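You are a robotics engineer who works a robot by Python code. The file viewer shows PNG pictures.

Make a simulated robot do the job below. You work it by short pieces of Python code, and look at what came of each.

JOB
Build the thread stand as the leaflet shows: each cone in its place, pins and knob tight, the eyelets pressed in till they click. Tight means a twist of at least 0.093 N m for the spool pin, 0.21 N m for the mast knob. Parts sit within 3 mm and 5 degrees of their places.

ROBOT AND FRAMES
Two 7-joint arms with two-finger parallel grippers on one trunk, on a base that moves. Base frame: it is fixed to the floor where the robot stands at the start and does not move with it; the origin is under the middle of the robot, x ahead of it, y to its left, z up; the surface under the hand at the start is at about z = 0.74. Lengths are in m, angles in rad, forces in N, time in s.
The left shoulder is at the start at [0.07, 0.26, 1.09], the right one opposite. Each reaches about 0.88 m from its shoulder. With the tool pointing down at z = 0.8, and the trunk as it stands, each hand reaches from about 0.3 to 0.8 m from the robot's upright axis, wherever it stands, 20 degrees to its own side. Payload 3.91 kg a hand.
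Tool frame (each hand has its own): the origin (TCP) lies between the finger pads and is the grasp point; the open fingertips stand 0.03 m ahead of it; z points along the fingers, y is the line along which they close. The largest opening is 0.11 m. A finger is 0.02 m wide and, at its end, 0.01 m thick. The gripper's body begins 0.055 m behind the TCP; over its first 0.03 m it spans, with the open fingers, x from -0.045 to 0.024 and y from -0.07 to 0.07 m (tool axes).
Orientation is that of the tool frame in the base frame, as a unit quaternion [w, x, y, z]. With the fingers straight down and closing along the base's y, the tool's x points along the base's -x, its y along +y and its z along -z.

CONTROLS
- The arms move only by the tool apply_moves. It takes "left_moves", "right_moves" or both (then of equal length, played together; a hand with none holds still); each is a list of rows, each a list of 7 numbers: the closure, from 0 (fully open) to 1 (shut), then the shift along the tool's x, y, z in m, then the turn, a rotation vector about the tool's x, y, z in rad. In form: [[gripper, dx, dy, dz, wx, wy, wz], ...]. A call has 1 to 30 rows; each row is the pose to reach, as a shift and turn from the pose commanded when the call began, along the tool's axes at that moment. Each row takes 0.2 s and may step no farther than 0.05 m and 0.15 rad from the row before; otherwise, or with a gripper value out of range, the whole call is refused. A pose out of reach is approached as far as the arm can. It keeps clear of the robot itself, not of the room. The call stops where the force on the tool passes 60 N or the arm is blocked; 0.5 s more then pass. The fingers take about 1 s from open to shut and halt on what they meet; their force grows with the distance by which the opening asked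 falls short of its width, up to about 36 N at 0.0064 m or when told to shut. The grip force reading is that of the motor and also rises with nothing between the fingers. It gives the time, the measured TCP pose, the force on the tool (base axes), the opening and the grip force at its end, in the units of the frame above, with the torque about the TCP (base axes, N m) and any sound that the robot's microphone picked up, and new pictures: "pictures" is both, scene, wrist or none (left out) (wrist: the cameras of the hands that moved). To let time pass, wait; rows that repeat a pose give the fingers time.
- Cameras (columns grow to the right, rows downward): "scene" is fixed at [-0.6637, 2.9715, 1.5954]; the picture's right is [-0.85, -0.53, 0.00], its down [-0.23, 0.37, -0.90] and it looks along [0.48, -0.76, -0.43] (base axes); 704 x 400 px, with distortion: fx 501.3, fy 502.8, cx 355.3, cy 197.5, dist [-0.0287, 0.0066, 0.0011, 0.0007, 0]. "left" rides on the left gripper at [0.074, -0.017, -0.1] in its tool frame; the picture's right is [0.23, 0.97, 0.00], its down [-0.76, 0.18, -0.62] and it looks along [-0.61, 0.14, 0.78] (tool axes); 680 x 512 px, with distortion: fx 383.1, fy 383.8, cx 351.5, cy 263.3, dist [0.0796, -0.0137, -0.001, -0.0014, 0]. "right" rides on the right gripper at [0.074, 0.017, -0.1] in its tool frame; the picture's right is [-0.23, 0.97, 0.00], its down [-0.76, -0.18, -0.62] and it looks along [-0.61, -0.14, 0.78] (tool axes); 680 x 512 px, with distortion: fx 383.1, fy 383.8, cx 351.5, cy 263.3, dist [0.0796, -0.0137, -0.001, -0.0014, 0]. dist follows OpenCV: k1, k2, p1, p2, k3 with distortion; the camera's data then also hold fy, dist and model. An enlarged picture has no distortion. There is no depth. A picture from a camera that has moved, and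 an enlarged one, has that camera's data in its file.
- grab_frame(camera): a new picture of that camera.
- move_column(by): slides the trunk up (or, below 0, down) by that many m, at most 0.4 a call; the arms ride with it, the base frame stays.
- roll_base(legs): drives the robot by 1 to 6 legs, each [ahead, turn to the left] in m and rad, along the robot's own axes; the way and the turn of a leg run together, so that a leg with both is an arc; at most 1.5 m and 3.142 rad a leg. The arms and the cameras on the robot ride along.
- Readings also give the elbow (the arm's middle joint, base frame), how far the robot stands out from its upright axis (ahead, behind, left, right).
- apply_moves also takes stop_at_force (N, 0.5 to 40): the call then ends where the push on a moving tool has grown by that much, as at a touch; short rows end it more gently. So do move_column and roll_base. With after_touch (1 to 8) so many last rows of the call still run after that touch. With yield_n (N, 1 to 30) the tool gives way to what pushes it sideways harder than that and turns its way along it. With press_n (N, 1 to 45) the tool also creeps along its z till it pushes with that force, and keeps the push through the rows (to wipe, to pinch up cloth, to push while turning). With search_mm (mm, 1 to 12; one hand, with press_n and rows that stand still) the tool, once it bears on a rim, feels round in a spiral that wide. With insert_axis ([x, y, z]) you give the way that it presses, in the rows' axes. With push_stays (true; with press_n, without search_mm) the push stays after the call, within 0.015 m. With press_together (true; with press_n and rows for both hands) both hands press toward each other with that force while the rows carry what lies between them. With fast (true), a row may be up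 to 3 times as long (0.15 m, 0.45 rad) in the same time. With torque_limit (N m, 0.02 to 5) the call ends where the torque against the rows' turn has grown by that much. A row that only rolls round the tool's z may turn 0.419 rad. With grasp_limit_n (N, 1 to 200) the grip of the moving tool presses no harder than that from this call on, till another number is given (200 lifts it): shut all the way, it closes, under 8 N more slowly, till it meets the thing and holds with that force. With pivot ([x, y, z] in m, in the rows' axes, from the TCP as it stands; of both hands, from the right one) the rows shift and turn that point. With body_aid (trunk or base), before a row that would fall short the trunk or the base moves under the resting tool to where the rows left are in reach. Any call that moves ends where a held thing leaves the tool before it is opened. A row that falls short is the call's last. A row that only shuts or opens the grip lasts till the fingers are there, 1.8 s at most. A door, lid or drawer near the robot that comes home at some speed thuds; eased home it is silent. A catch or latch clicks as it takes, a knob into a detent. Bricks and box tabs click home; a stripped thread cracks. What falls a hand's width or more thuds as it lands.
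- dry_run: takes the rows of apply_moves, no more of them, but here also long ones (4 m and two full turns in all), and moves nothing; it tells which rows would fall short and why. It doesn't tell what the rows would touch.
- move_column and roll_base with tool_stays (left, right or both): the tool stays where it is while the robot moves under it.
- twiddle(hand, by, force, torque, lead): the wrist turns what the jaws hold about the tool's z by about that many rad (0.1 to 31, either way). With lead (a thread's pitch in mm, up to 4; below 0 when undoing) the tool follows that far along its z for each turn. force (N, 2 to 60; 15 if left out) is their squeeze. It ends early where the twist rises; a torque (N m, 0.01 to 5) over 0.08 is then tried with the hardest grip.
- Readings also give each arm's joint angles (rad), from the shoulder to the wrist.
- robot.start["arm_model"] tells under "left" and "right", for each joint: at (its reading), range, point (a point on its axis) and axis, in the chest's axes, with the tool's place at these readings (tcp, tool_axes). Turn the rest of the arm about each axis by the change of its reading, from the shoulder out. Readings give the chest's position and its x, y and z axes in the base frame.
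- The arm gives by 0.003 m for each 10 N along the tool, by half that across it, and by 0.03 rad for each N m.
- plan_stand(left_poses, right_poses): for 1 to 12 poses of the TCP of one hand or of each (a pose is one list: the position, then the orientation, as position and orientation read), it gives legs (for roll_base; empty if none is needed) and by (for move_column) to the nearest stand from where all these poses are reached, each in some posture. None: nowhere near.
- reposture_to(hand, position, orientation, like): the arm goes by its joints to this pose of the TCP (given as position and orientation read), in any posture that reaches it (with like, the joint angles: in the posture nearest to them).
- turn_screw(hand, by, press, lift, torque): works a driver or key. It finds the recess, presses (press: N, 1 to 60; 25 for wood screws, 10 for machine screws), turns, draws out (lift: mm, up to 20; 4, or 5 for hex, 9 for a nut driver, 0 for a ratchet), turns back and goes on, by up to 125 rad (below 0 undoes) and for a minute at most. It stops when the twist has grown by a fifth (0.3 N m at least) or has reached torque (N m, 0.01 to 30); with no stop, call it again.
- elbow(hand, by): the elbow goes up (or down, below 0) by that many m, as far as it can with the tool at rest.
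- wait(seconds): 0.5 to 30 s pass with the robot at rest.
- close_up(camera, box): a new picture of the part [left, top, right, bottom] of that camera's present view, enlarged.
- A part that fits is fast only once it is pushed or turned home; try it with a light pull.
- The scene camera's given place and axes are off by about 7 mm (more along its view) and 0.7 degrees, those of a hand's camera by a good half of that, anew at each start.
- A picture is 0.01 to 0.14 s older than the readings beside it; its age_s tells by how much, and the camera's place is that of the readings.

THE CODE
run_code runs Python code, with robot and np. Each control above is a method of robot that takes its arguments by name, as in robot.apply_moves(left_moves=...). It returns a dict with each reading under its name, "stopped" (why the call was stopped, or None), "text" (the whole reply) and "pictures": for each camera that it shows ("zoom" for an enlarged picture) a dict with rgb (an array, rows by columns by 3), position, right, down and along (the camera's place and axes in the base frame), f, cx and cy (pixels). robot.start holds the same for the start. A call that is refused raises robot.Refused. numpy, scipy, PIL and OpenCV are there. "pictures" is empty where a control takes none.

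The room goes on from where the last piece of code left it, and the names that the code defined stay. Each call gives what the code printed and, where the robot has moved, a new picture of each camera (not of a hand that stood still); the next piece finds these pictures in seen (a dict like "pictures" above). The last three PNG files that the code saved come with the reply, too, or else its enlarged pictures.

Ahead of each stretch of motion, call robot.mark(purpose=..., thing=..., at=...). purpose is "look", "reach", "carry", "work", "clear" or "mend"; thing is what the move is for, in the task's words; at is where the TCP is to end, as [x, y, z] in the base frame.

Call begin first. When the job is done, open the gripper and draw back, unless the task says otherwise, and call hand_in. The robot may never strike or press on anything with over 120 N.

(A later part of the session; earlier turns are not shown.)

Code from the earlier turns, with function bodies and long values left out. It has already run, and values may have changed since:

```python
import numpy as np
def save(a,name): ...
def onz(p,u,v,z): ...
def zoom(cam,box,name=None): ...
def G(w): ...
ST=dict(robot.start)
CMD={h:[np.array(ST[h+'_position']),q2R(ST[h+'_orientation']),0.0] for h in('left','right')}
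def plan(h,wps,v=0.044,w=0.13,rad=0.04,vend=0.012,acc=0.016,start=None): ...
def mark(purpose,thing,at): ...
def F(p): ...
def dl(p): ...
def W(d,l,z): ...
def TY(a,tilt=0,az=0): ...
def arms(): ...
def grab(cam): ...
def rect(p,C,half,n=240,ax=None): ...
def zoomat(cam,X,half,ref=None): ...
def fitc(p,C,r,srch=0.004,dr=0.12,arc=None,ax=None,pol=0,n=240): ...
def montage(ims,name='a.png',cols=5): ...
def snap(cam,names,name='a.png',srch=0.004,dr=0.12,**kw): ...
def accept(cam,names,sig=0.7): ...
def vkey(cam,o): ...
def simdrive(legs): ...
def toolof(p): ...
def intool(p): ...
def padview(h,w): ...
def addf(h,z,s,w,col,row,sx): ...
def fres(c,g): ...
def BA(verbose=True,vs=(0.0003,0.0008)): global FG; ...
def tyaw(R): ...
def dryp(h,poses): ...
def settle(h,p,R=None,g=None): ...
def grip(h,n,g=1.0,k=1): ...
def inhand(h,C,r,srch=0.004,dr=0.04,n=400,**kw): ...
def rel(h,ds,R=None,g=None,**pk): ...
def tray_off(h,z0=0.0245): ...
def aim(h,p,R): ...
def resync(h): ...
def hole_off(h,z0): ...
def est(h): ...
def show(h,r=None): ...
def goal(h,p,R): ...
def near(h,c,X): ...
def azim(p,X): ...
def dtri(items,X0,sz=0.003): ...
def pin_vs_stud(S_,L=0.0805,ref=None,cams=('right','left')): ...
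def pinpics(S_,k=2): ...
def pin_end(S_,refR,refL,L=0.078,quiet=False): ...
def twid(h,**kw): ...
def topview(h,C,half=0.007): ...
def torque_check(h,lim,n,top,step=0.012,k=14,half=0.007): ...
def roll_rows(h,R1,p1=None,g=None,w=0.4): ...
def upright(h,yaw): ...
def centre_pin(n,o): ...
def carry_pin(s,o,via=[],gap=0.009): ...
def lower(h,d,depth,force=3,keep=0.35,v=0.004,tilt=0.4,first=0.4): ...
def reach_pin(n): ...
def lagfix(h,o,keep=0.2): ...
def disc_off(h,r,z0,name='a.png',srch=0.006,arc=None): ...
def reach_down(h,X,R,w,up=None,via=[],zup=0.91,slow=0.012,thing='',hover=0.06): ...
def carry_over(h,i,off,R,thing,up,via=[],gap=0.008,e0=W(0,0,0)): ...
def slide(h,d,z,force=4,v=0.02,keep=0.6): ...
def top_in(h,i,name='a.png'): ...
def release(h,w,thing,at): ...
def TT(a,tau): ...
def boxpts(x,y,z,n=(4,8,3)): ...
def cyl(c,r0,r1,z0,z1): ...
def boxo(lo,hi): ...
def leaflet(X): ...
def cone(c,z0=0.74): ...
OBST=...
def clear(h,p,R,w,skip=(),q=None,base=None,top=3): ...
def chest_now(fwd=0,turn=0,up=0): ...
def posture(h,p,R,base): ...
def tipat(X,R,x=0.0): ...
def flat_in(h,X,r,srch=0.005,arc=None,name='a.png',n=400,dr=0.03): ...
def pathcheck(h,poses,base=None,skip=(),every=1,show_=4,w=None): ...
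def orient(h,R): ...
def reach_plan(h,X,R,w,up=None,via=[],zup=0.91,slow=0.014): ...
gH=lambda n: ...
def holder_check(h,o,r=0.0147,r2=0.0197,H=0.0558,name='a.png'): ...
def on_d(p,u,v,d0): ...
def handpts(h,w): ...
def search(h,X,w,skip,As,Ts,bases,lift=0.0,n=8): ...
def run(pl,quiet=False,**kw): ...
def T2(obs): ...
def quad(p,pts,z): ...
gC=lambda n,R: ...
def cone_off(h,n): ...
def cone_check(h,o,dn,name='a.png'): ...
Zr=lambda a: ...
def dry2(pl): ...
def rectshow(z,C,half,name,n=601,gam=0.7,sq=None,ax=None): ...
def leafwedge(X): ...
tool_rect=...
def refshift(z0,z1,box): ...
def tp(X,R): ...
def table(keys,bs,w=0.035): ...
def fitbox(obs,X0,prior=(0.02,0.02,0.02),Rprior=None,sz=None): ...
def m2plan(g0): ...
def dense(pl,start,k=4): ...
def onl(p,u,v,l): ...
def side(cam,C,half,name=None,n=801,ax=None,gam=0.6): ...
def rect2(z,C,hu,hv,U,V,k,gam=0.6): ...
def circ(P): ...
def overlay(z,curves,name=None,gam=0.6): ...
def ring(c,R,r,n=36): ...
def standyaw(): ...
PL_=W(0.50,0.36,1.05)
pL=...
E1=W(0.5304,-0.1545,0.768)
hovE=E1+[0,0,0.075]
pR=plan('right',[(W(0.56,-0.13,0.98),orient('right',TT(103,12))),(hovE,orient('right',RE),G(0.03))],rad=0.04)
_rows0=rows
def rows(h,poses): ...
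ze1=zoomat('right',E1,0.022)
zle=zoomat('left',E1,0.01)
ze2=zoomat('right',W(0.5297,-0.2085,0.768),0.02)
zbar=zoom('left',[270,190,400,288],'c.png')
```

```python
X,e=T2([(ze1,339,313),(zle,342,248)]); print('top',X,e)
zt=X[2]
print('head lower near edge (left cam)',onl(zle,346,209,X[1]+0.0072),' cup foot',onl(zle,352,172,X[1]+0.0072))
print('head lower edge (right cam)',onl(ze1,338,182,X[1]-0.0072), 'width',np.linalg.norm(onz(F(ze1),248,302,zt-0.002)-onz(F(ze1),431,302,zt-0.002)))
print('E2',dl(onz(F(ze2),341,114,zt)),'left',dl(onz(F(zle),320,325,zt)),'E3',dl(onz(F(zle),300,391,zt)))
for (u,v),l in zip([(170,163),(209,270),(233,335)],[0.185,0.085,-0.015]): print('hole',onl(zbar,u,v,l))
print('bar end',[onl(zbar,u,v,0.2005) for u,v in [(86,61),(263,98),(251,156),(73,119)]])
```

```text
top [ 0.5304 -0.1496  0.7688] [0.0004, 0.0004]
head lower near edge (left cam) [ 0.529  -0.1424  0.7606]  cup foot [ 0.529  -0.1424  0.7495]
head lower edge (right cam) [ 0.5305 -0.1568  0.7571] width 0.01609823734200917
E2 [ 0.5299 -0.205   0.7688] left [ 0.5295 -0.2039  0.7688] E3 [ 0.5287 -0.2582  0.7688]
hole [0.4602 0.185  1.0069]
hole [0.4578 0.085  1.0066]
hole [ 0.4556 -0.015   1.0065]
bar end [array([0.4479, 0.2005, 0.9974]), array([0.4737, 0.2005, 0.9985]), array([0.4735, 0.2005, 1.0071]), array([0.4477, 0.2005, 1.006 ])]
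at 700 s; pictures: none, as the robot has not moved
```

```python
g0=grab('right'); print('cups',T2([(g0,247,226),(zle,541,236)]),dl(onz(F(g0),221,117,0.769)))
E1=W(0.5304,-0.1496,0.7688); E2=W(0.5298,-0.2047,0.7688); E3=W(0.5288,-0.2595,0.7688)
RE=TT(80,0); PE=E1+[0,0,0.0227]
pe=est('right')[0]; p0=CMD['right'][0]; lag=p0-pe; tg=PE+lag*0.5
mark('reach','eyelet',PE)
pl=plan('right',[(tg+[0,0,0.025],orient('right',RE),G(0.028)),(tg+[0,0,0.011],)],v=0.015,rad=0.008,vend=0.005)
r=run({'right':pl})
e=est('right')[0]-PE; print('err',dl(e)*1000,'tool',RE.inv().apply(e)*1000)
z=zoomat('right',E1,0.016); rectshow(z,E1,0.016,'a.png',sq=0.016);
```

```text
cups (array([ 0.582 , -0.1217,  0.7691]), [0.0001, 0.0001]) [ 0.5805 -0.1767  0.769 ]
right t=701.1 dl [ 0.5319 -0.1492  0.8004] tyaw 79.94 zax [-0.0049 -0.003 ] cmd-est [-2.  -1.1  3.6] F [0.4, -0.1, -0.5] M [-0.03, 0.03, 0.03] w 0.0279 gf 0.0
err [1.4713 0.378  8.8638] tool [-0.6277 -1.3833 -8.8638]
at 701 s; pictures: scene, right, a.png
```

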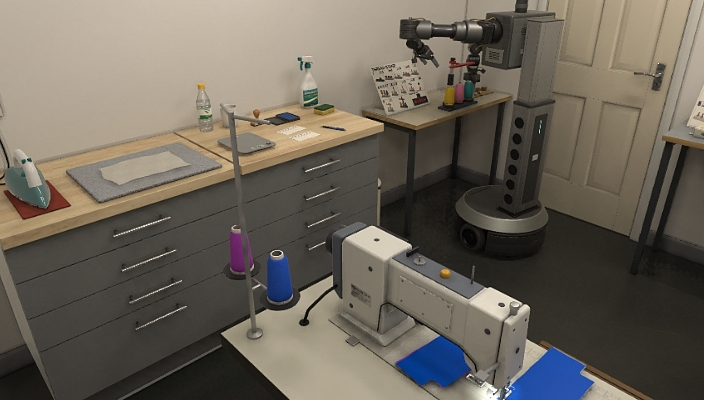

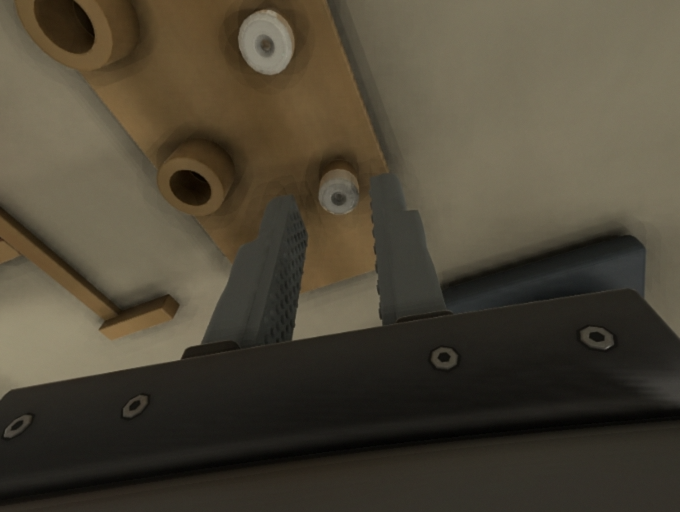

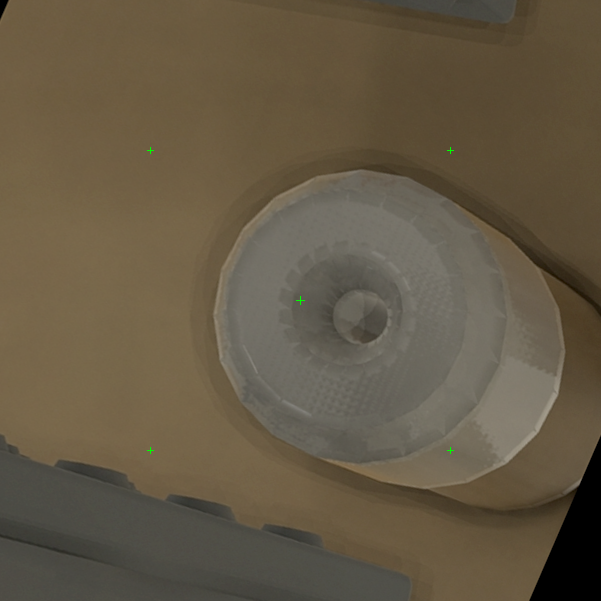

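```python
print(ST['time'],dl(CMD['right'][0]))
pe=est('right')[0]; tgt=W(0.5299,-0.1516,0.7915); off=tgt-pe; print(dl(off)*1000)
mark('reach','eyelet',tgt)
r=lower('right',off,-off[2],force=5,keep=0.7,v=0.004,tilt=0)
pe,Re=est('right'); e=pe-tgt; print('tool err',RE.inv().apply(e)*1000)
if not r['stopped'] and abs(RE.inv().apply(e)[1])<0.0018 and abs(e[2])<0.0015: grip('right',200)
pe,Re=est('right'); print(pe[2]-0.7688)
tool_rect('right',[0,0,pe[2]-0.7688],0.016,'a.png',sq=0.016)
zle=zoomat('left',E1,0.01); save(zle['rgb'],'b.png')
```

```text
701.1 [ 0.5299 -0.1503  0.804 ]
[-1.9713 -2.378  -8.8638]
right t=702.1 dl [ 0.5295 -0.1505  0.7926] tyaw 79.91 zax [-0.0028 -0.002 ] cmd-est [-1.  -1.9  2.5] F [-0.5, 0.3, 0.1] M [0.0, -0.03, 0.01] w 0.0279 gf 0.0
went [-2.4 -1.3 -7.8]
tool err [-1.0089  0.6163 -1.1052]
right t=702.9 dl [ 0.5298 -0.1505  0.7925] tyaw 79.91 zax [-0.0026 -0.002 ] cmd-est [-1.3 -1.8  2.6] F [0.7, 0.1, 0.3] M [0.03, 0.02, 0.01] w 0.0142 gf 35.8
0.02368390173967183
at 703 s; pictures: scene, right, a.png, b.png
```

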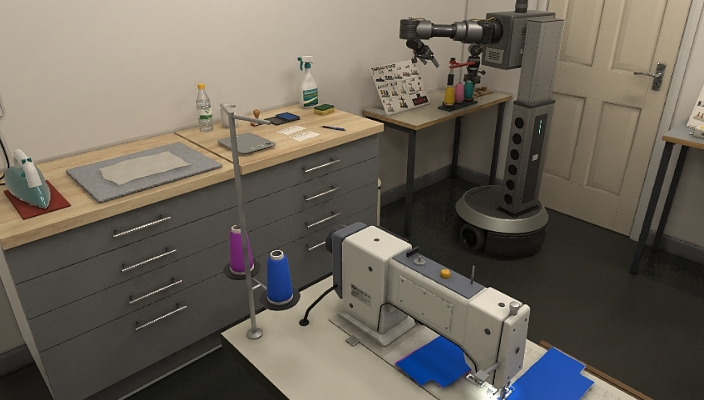

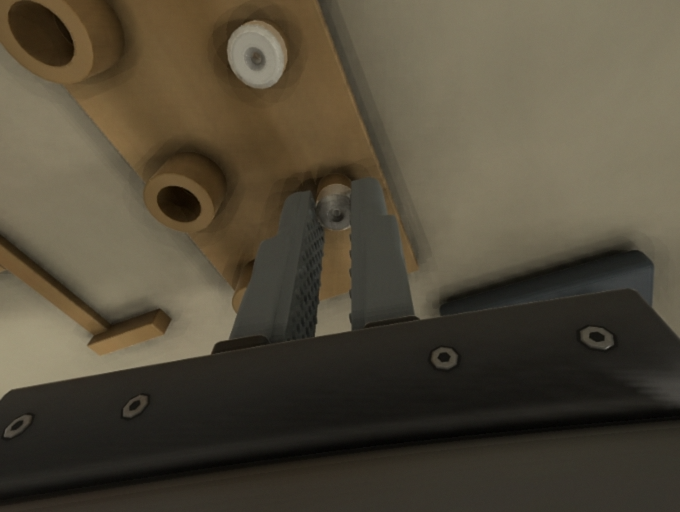

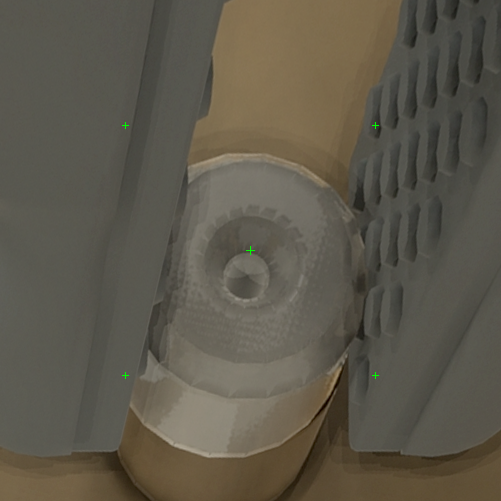

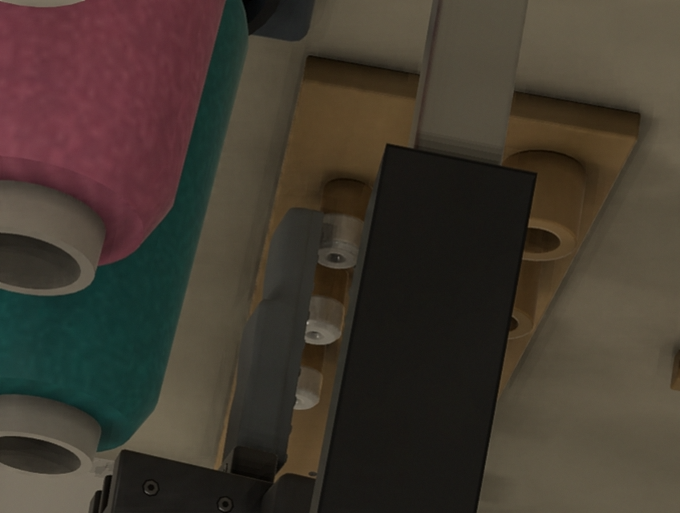

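```python
ET=np.array([0.0007,-0.0002,0.0237]); EP=ET+[0,0,0.0195]
HR=W(0.4556,-0.015,1.0065); HM=W(0.4578,0.085,1.0066); HL=W(0.4602,0.185,1.0069)
RH=TY(85,2.3,0); bax=-RH.apply([0,0,1.])
def carry_eye(H,R,gap=0.012):
    p0,R0_,g=CMD['right']; hov=H+gap*bax-R.apply(EP)
    pl=plan('right',[(p0+[0,0,0.018],)],v=0.012,vend=0.04)
    pl+=plan('right',[(p0+[0,0,0.06],),(W(0.485,-0.115,hov[2]+0.012),orient('right',R)),(hov+W(0,-0.04,0.012),),(hov,)],rad=0.06,start=pl[-1])
    c=pathcheck('right',pl,skip=('table',),w=0.015); ok=dryp('right',pl)
    cc=min(min(f(np.array([dl(p+Rr.apply(EP))]))[0] for n,f in OBST.items() if n!='table') for p,Rr,g in dense(pl,CMD['right'],2)); print(len(pl),'tip clearance',round(cc,3))
    assert ok and c>12 and cc>0.007
    mark('carry','eyelet',hov); r=run({'right':pl})
    pe,Re=est('right'); print('off',dl(H-(pe+Re.apply(EP)))*1000,'width',ST['right_gripper_width']); return r
r=carry_eye(HR,RH)
zr_=zoomat('right',HR+[0,0,0.008],0.024); zl_=zoomat('left',HR+[0,0,0.012],0.02); save(zr_['rgb'],'a.png'); save(zl_['rgb'],'b.png')
```

```text
right min joint margin 0.36 [(22, 'bar', 'finger', [0.45, -0.01, 1.06]), (62, 'teal3', 'body', [0.53, -0.15, 0.81]), (73, 'rwall', 'elbow', [0.51, -0.14, 0.95]), (79, 'stem', 'finger', [0.45, -0.01, 1.06])]
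right every row is in reach
13 tip clearance 0.009
right t=706.0 dl [ 0.4534 -0.0146  1.0598] tyaw 84.93 zax [0.0412 0.003 ] cmd-est [-0.2  0.3  1.9] F [0.2, -0.4, -0.4] M [0.01, 0.03, -0.01] w 0.0142 gf 35.8
off [  0.2529   0.2185 -10.127 ] width 0.0142
at 706 s; pictures: scene, right, a.png, b.png
```

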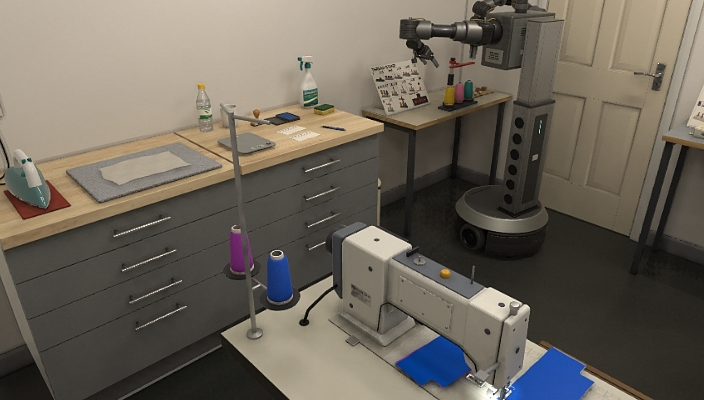

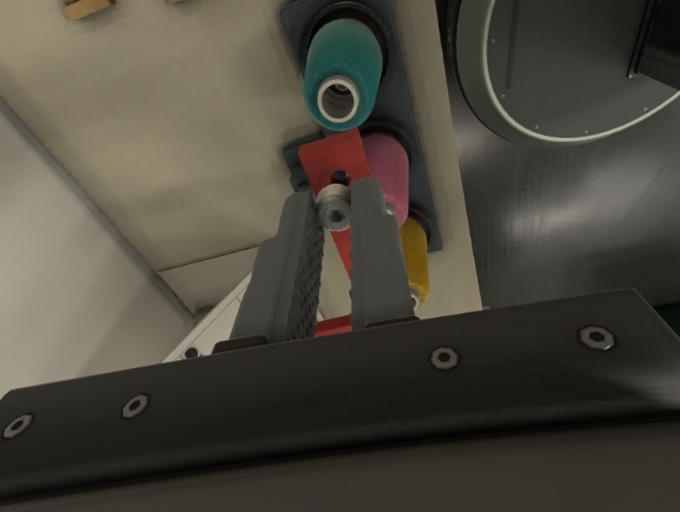

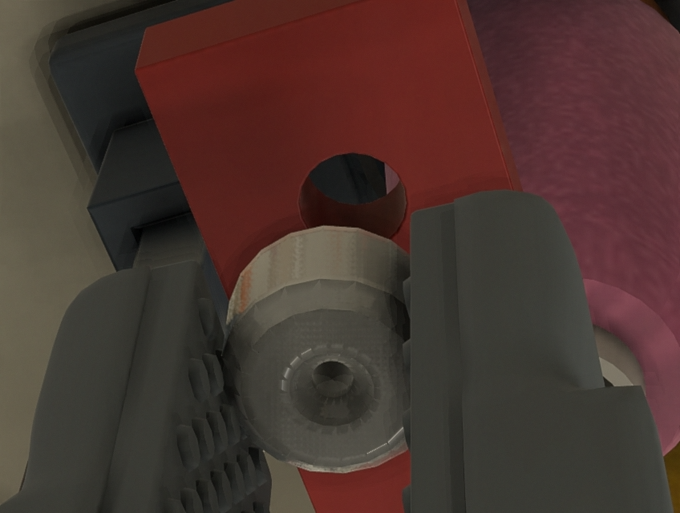

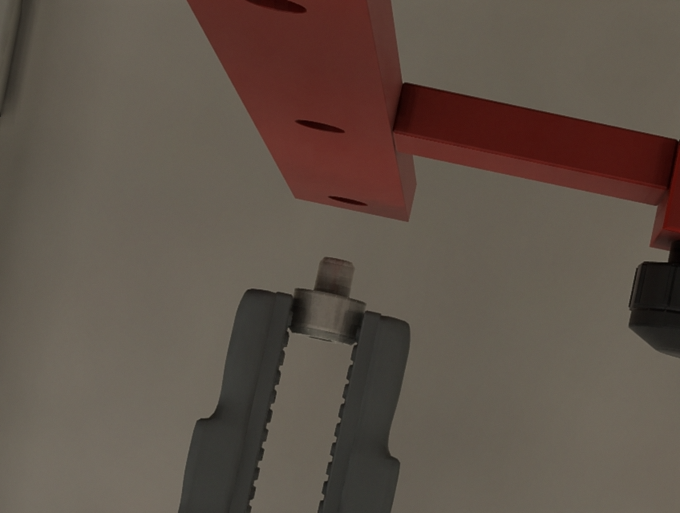

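```python
Hh,e=T2([(zr_,353,199),(zl_,347.5,200.5)]); print('hole',Hh,e)
print('hole r',np.linalg.norm(onz(F(zr_),298,202,Hh[2])-onz(F(zr_),408,196,Hh[2]))/2)
Et,e=T2([(zr_,331,388),(zl_,324,337)]); print('eyelet top',Et,e)
pe,Re=est('right'); print('pred top',dl(pe+Re.apply(ET)),'in tool',Re.inv().apply(W(*Et)-pe))
print('tip',onl(zl_,338,261,Et[1]),'underside',onl(zl_,331,297,Et[1]),'fingertip',onl(zl_,373,313,Et[1]),onl(zl_,285,295,Et[1]))
cur=[(ring(pe+Re.apply(ET),Re,0.0032,24),(0,255,0)),(ring(pe+Re.apply(ET+[0,0,0.009]),Re,0.008),(0,255,255)),(ring(pe+Re.apply(ET+[0,0,0.0165]),Re,0.004,16),(255,255,0)),(ring(W(*Hh),RH,0.00437,24),(255,0,255))]
overlay(zr_,cur,'a.png'); overlay(zl_,cur,'b.png');
```

```text
hole [ 0.4552 -0.0155  1.0063] [0.0004, 0.0004]
hole r 0.004569315785713118
eyelet top [ 0.4551 -0.0156  1.0362] [0.0006, 0.0006]
pred top [ 0.4545 -0.0153  1.0361] in tool [ 0.001  -0.0008  0.0236]
tip [ 0.4558 -0.0156  1.0197] underside [ 0.4557 -0.0156  1.0276] fingertip [ 0.4652 -0.0156  1.0296] [ 0.4459 -0.0156  1.0288]
at 706 s; pictures: a.png, b.png
```

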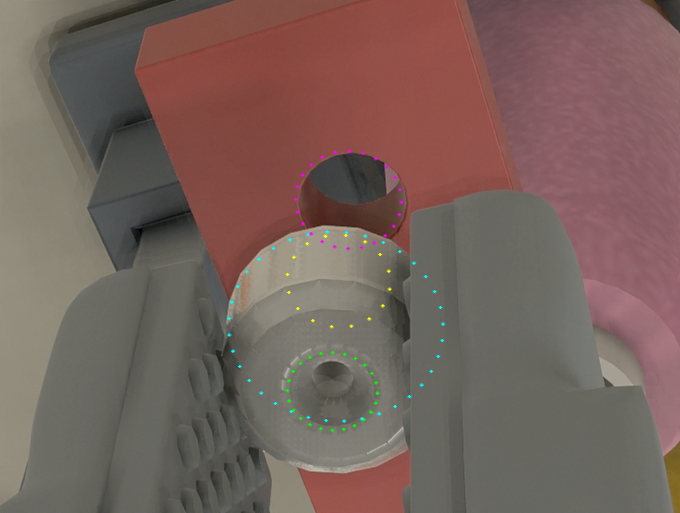

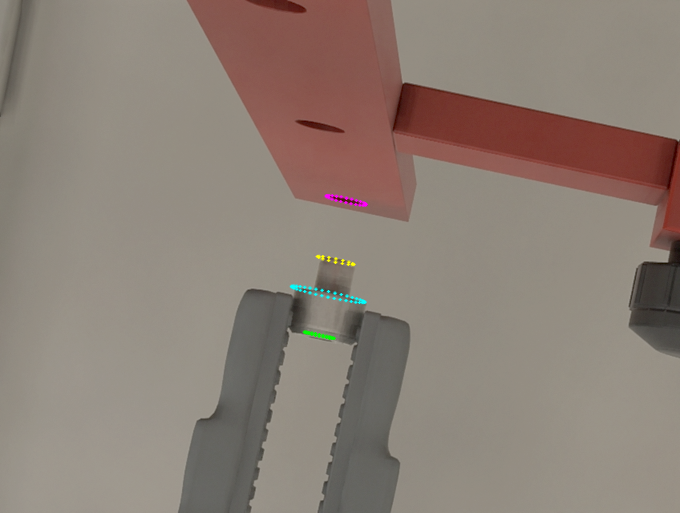

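```python
EP=np.array([0.0009,-0.0005,0.0402]); HR=W(0.4553,-0.0155,1.0063)
off=HR+0.002*bax-(pe+Re.apply(EP)); print(dl(off)*1000)
r=lower('right',off,-off[2],force=3,keep=0.7,v=0.005,tilt=0)
def eyeview(H,half=0.02):
    global pe,Re,zr_,zl_
    pe,Re=est('right'); print('off',dl(H-(pe+Re.apply(EP)))*1000)
    zr_=zoomat('right',H+[0,0,0.004],0.024); zl_=zoomat('left',H+[0,0,0.006],half)
    cur=[(ring(pe+Re.apply(EP-[0,0,0.0075]),Re,0.008),(0,255,255)),(ring(pe+Re.apply(EP),Re,0.004,16),(255,255,0)),(ring(H,RH,0.00437,24),(255,0,255))]
    overlay(zr_,cur,'a.png'); overlay(zl_,[],'b.png')
eyeview(HR)
```

```text
[ -0.2846  -0.0467 -11.3369]
right t=706.9 dl [ 0.4536 -0.0143  1.0485] tyaw 84.94 zax [0.0416 0.0035] cmd-est [-0.6 -0.1  1.8] F [0.0, -0.7, -0.6] M [0.01, 0.03, -0.02] w 0.0142 gf 35.9
went [  0.2   0.3 -11.3]
off [-0.4006 -0.3835 -2.0644]
at 707 s; pictures: scene, right, a.png, b.png
```

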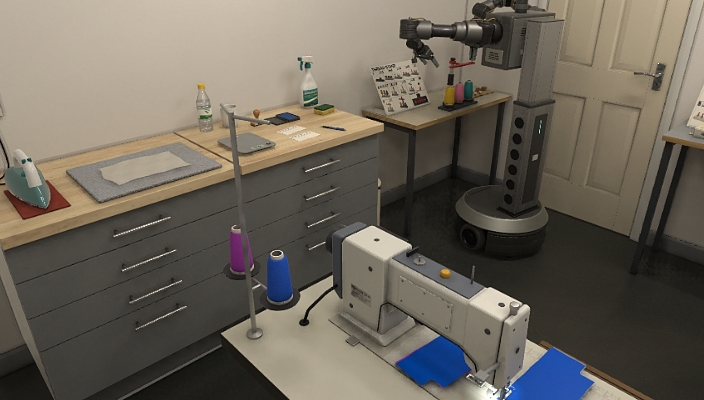

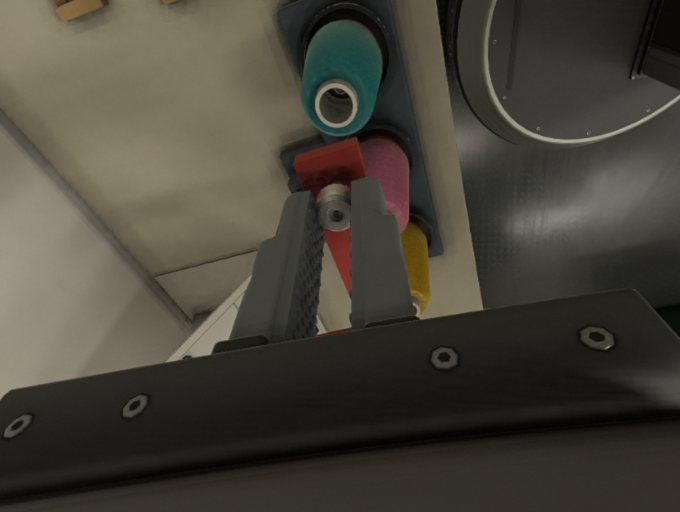

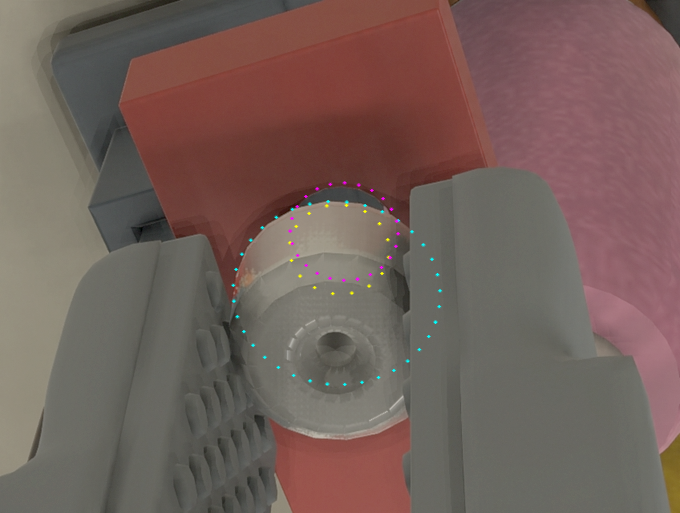

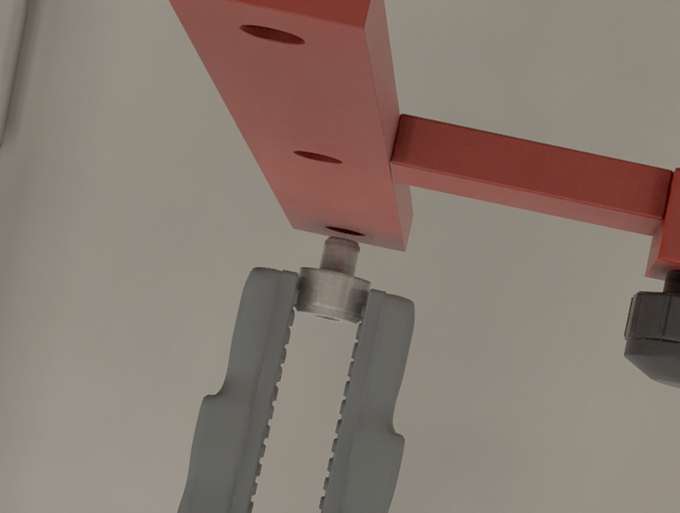

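```python
p0=CMD['right'][0]; dd=W(-0.0003,-0.0003,0)
r=run({'right':plan('right',[(p0+dd-0.001*bax,),(p0+dd-0.011*bax,)],v=0.002,rad=0.0005,vend=0.002)},stop_at_force=3)
eyeview(HR)
```

```text
right t=708.5 dl [ 0.453  -0.0135  1.0379] tyaw 84.83 zax [0.0417 0.0026] cmd-est [ 0.1 -1.2  1.4] F [-0.9, -1.6, 1.6] M [-0.03, 0.0, 0.04] w 0.0142 gf 35.6
off [ 0.1922 -1.1372  8.5765]
at 708 s; pictures: scene, right, a.png, b.png
```

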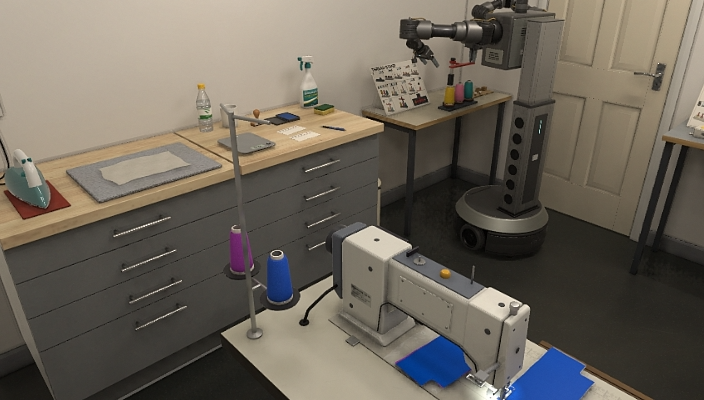

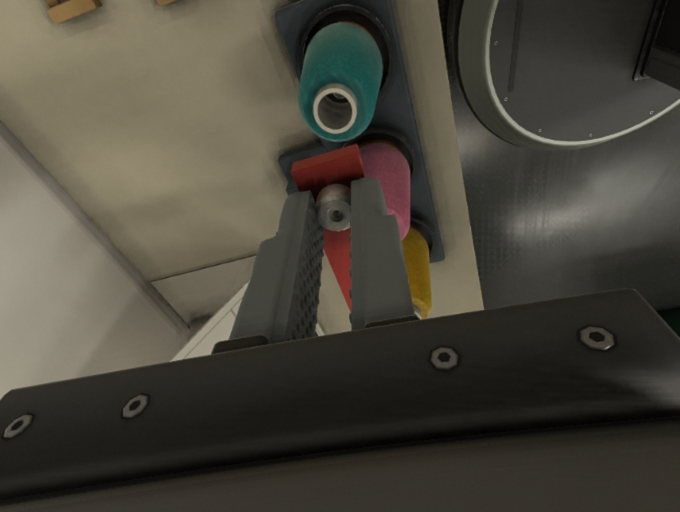

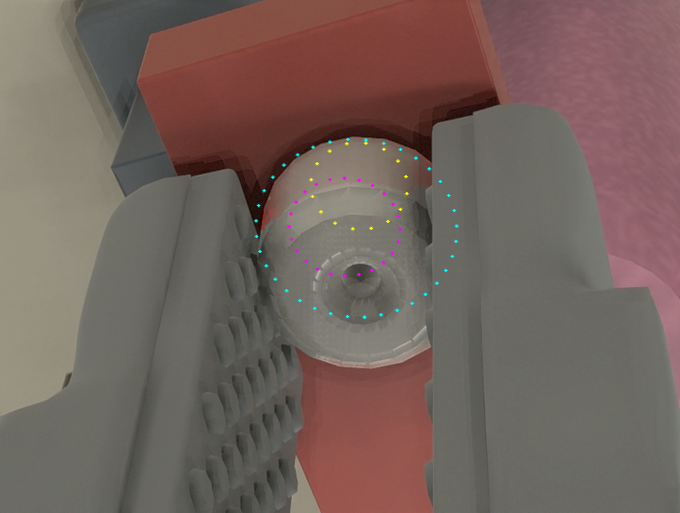

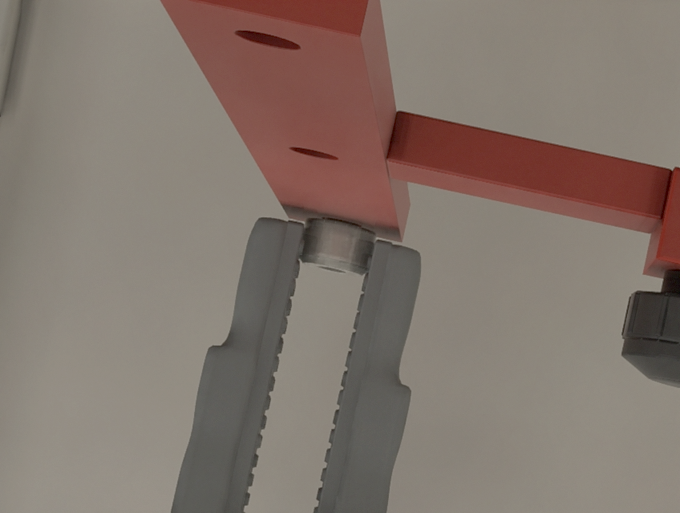

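```python
p0=CMD['right'][0]; mark('work','eyelet',p0-0.003*bax)
r=run({'right':plan('right',[(p0-0.013*bax,)],v=0.002,vend=0.002)},stop_at_force=20)
print(r['text'].split('chest axes')[-1]); eyeview(HR)
```

```text
right t=710.2 dl [ 0.4513 -0.0181  1.0295] tyaw 84.74 zax [ 0.0429 -0.0062] cmd-est [ 2.3  3.4 -3.2] F [-8.3, -6.9, 15.7] M [-0.24, 0.15, -0.02] w 0.0144 gf 35.9
    heard: snap
: [[0.9206, -0.3906, 0.0021], [0.3906, 0.9206, 0.0012], [-0.0024, -0.0003, 1.0]]
heard: snap
off [ 1.8129  3.8112 16.8886]
at 710 s; pictures: scene, right, a.png, b.png
```

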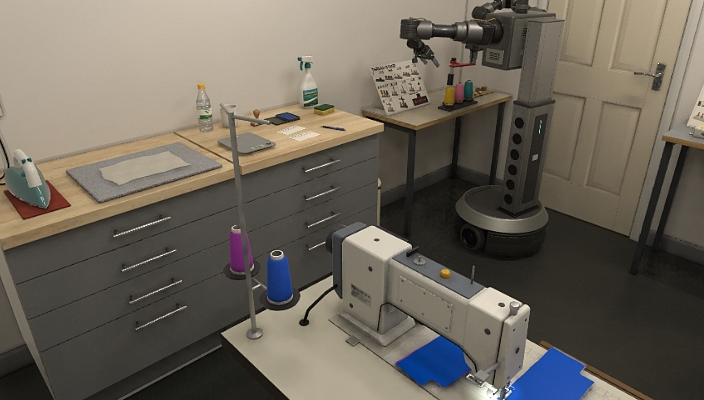

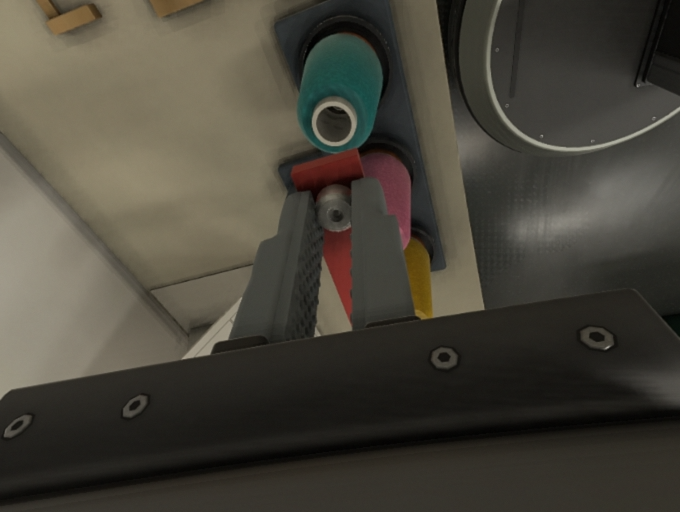

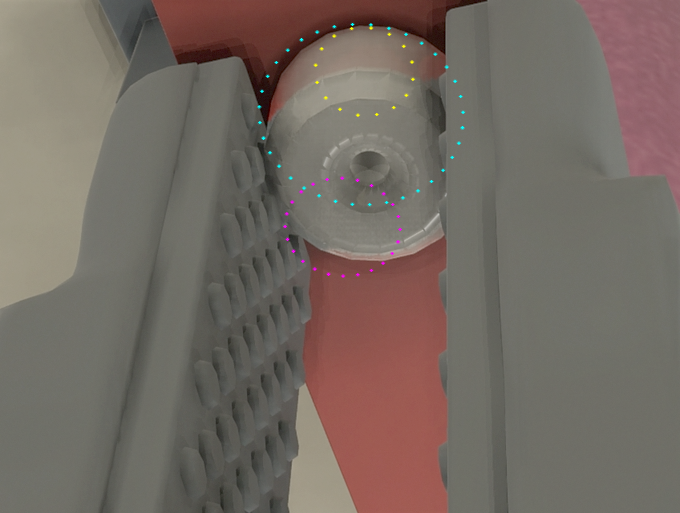

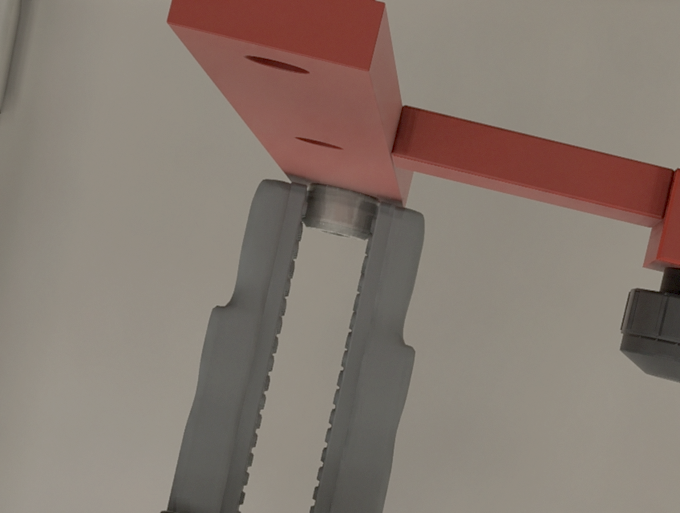

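```python
p0=CMD['right'][0]
r=run({'right':plan('right',[(p0+0.0145*bax,)],v=0.004,vend=0.003)})
eyeview(HR); save(grab('left')['rgb'],'c.png')
```

```text
right t=711.5 dl [ 0.455  -0.0141  1.0378] tyaw 84.92 zax [0.038  0.0005] cmd-est [-1.9 -0.6  3. ] F [0.6, 1.5, -1.7] M [-0.07, 0.08, -0.01] w 0.0144 gf 36.1
off [-1.6043 -0.488   8.6376]
at 712 s; pictures: scene, right, a.png, b.png, c.png
```

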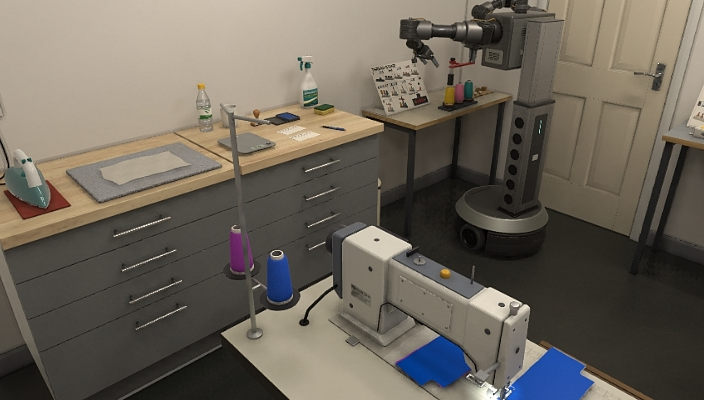

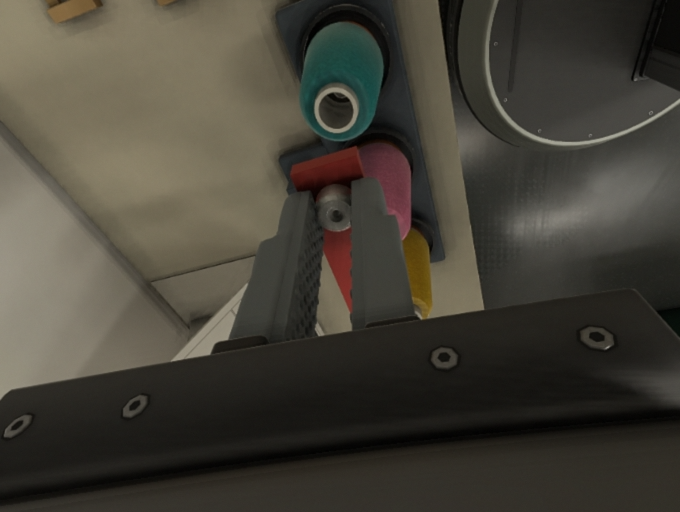

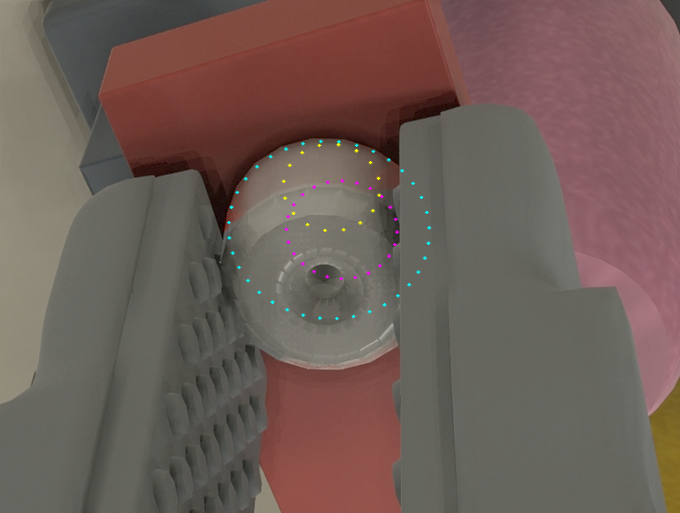

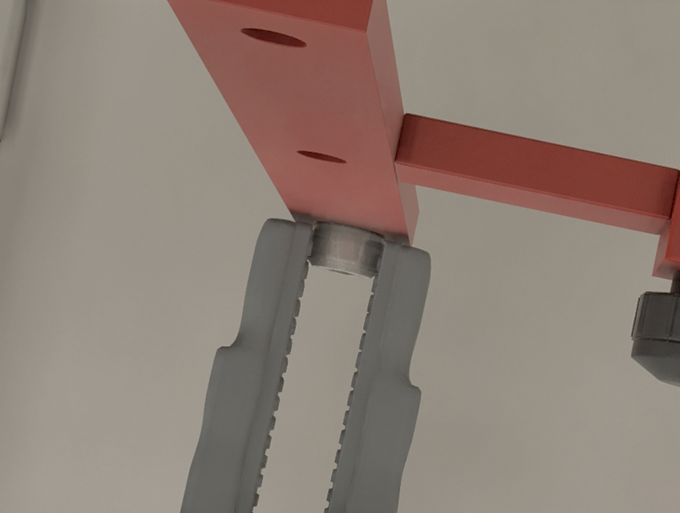

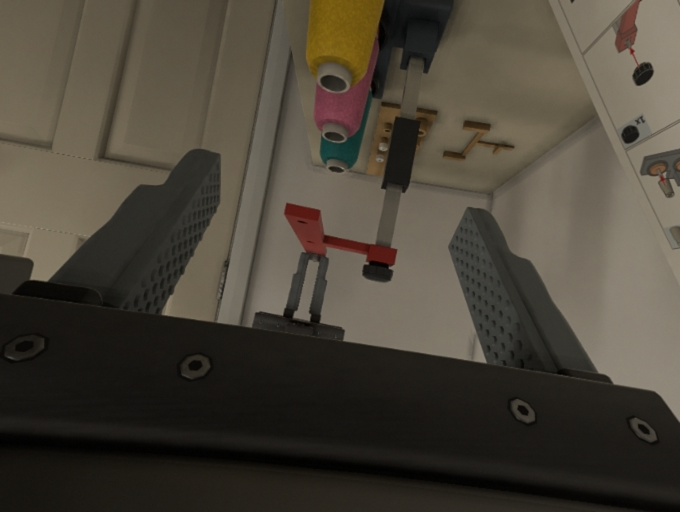

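```python
def to_eye(E,first=True):
    p0,R0_,g=CMD['right']; PE=E+[0,0,0.0232]; tg=PE+W(-0.0012,-0.001,0.003)
    pl=plan('right',[(p0+[0,0,0.03],None,G(0.028)),(W(0.49,min(-0.1,dl(p0)[1]-0.08),1.06),),(tg+[0,0,0.10],orient('right',RE)),(tg+[0,0,0.011],)],rad=0.05,start=(p0,R0_,G(0.028)))
    c=pathcheck('right',pl[1:],skip=('table',)); ok=dryp('right',pl); assert ok and c>15
    release('right',0.028,'eyelet',p0+[0,0,0.03])
    global zseat; zseat=zoomat('right',p0+R0_.apply([0,0,0.028]),0.02)
    mark('reach','eyelet',PE); r=run({'right':pl}); arms()
    z=zoomat('right',E,0.016); rectshow(z,E,0.016,'a.png',sq=0.016); save(zseat['rgb'],'b.png')
OBST['eyeR']=cyl((0.456,-0.015),0.008,0.008,1.0,1.016)
E2=W(0.5295,-0.206,0.7688)
to_eye(E2)
```

```text
right min joint margin 0.34 [(23, 'eyeR', 'finger', [0.47, -0.04, 1.07]), (27, 'bar', 'finger', [0.47, -0.04, 1.07]), (48, 'rwall', 'elbow', [0.53, -0.2, 0.9]), (107, 'stem', 'finger', [0.47, -0.04, 1.07])]
right every row is in reach
right t=714.9 dl [ 0.5269 -0.2043  0.8018] tyaw 80.09 zax [0.0017 0.0028] cmd-est [ 1.4 -2.7  4.2] F [0.1, 0.2, 0.0] M [0.01, -0.02, 0.0] w 0.0284 gf 0.1
left q [1.735, 1.166, -1.84, 2.075, -0.754, 0.442, 1.086] elbow dl [0.3559 0.7214 1.2732] tcp dl [0.4991 0.3609 1.0488]
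right q [1.487, 0.473, -2.18, 1.337, -0.92, 0.068, 0.922] elbow dl [ 0.36   -0.2987  1.2054] tcp dl [ 0.5271 -0.2036  0.7999]
chest [0.0573, 0.1656, 1.2527] base [0.0579, 0.1636, -0.407] out [0.622, 0.284, 0.67, 0.494]
at 715 s; pictures: scene, right, a.png, b.png
```

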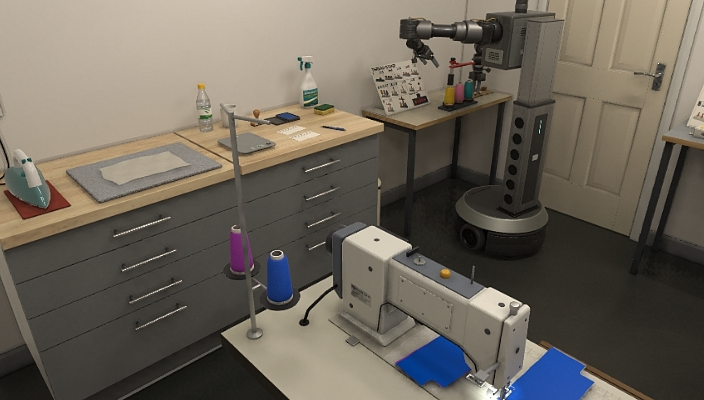

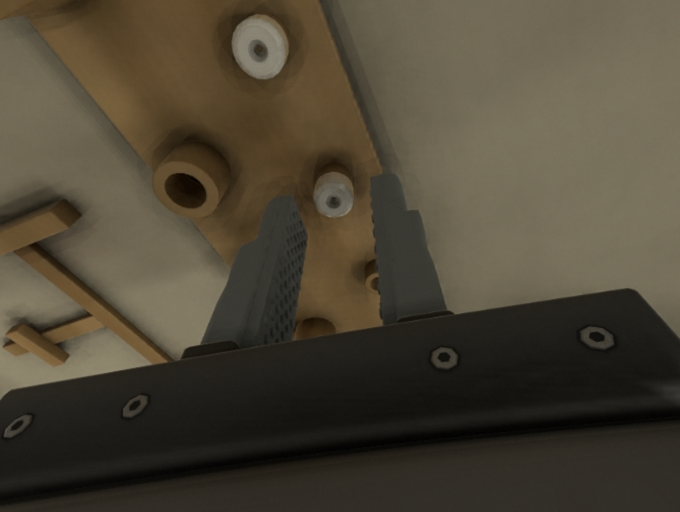

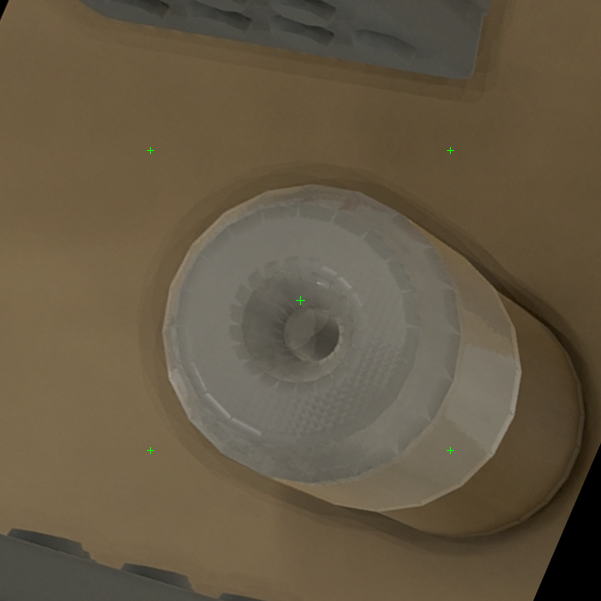

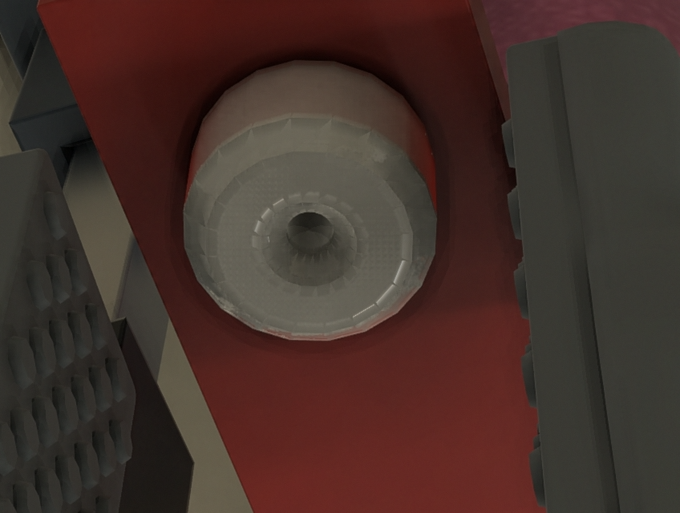

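```python
def take_eye(X):
    global pe,Re
    pe=est('right')[0]; tgt=X*[1,1,0]+[0,0,0.7920]; off=tgt-pe
    mark('reach','eyelet',tgt)
    r=lower('right',off,-off[2],force=5,keep=0.8,v=0.004,tilt=0)
    pe,Re=est('right'); e=pe-tgt; print('tool err',RE.inv().apply(e)*1000)
    assert not r['stopped'] and abs(RE.inv().apply(e)[1])<0.002 and -0.0011<e[2]<0.002
    grip('right',200); pe,Re=est('right'); zt=pe[2]-0.7688; print('top at tool z',zt)
    tool_rect('right',[0,0,zt],0.016,'c.png',sq=0.016)
    return np.array([Re.inv().apply(X-pe)[0],-0.0003,zt+0.0165])
EP=take_eye(W(0.5281,-0.2058,0.7688)); print(EP)
assert 0.0135<ST['right_gripper_width']<0.0155
r=carry_eye(HL,RH); arms()
zr_=zoomat('right',HL+[0,0,0.008],0.024); zl_=zoomat('left',HL+[0,0,0.012],0.02); save(zr_['rgb'],'a.png'); save(zl_['rgb'],'b.png')
```

```text
right t=716.0 dl [ 0.5302 -0.206   0.7926] tyaw 80.10 zax [0.0022 0.0038] cmd-est [-1.  -2.   3.6] F [-0.2, -0.1, -0.7] M [-0.02, 0.02, -0.03] w 0.0284 gf 0.1
went [ 3.2 -1.7 -9.2]
tool err [-0.1916 -2.0754 -0.6325]
Traceback (most recent call last):
  File "code193", line 11, in <module>
    EP=take_eye(W(0.5281,-0.2058,0.7688)); print(EP)
  File "code193", line 7, in take_eye
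    assert not r['stopped'] and abs(RE.inv().apply(e)[1])<0.002 and -0.0011<e[2]<0.002
           ^^^^^^^^^^^^^^^^^^^^^^^^^^^^^^^^^^^^^^^^^^^^^^^^^^^^^^^^^^^^^^^^^^^^^^^^^^^
AssertionError
at 716 s; pictures: scene, right
```

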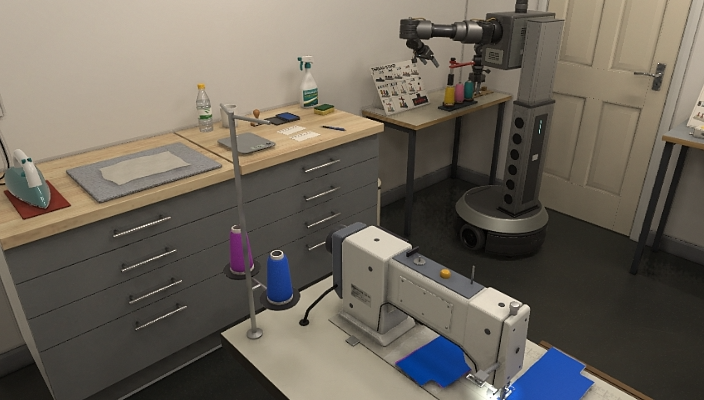

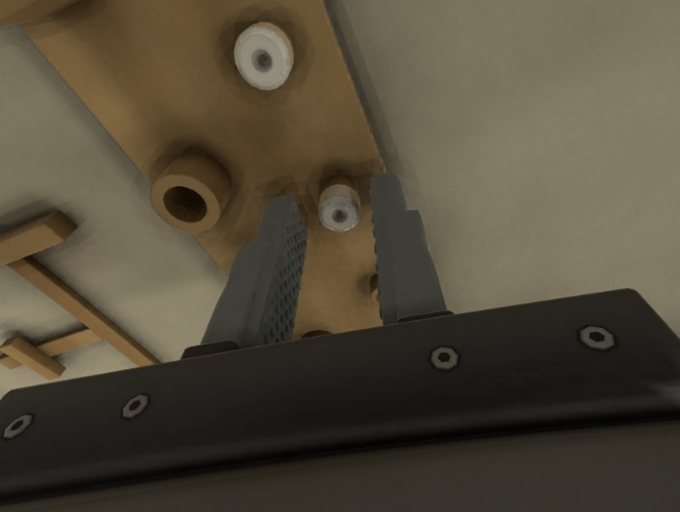

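```python
p0,R0_,g=CMD['right']; p1_=p0+Re.apply([0,0.0017,0.0003])
run({'right':[(p1_,R0_,G(0.024)),(p1_,R0_,G(0.022))]},quiet=True)
grip('right',200); pe,Re=est('right'); zt=pe[2]-0.7688; print('top at tool z',zt)
tool_rect('right',[0,0,zt],0.016,'c.png',sq=0.016)
EP=np.array([Re.inv().apply(W(0.5281,-0.2058,0.7688)-pe)[0],-0.0003,zt+0.0165]); print(EP)
assert 0.0135<ST['right_gripper_width']<0.0155
r=carry_eye(HL,RH); arms()
zr_=zoomat('right',HL+[0,0,0.008],0.024); zl_=zoomat('left',HL+[0,0,0.012],0.02); save(zr_['rgb'],'a.png'); save(zl_['rgb'],'b.png')
```

```text
right t=717.4 dl [ 0.5281 -0.2078  0.793 ] tyaw 80.06 zax [0.003  0.0032] cmd-est [-0.6  0.1  2.8] F [0.0, 0.7, -0.4] M [0.0, 0.03, 0.01] w 0.0139 gf 36.1
top at tool z 0.024237890575637633
[-0.0019 -0.0003  0.0407]
right min joint margin 0.18 [(20, 'bar', 'finger', [0.46, 0.18, 1.06]), (25, 'eyeR', 'finger', [0.48, -0.03, 1.07]), (30, 'stem', 'finger', [0.46, 0.09, 1.07]), (34, 'knob', 'finger', [0.46, 0.09, 1.07])]
right every row is in reach
18 tip clearance 0.01
right t=721.6 dl [0.4594 0.1824 1.0573] tyaw 84.94 zax [ 0.041  -0.0027] cmd-est [-1.8  0.7  2.3] F [0.8, -0.1, 0.4] M [0.01, 0.01, -0.03] w 0.0143 gf 36.2
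off [-1.3398  0.8441 -9.6826] width 0.0143
left q [1.738, 1.166, -1.84, 2.077, -0.756, 0.443, 1.087] elbow dl [0.3524 0.7222 1.2743] tcp dl [0.4991 0.3612 1.0488]
right q [1.977, -0.209, -1.84, 1.644, -1.196, 0.33, 1.796] elbow dl [ 0.3917 -0.0426  1.3861] tcp dl [0.4594 0.1826 1.0558]
chest [0.0578, 0.1663, 1.2516] base [0.0579, 0.1636, -0.407] out [0.507, 0.284, 0.671, 0.327]
at 722 s; pictures: scene, right, c.png, a.png, b.png
```

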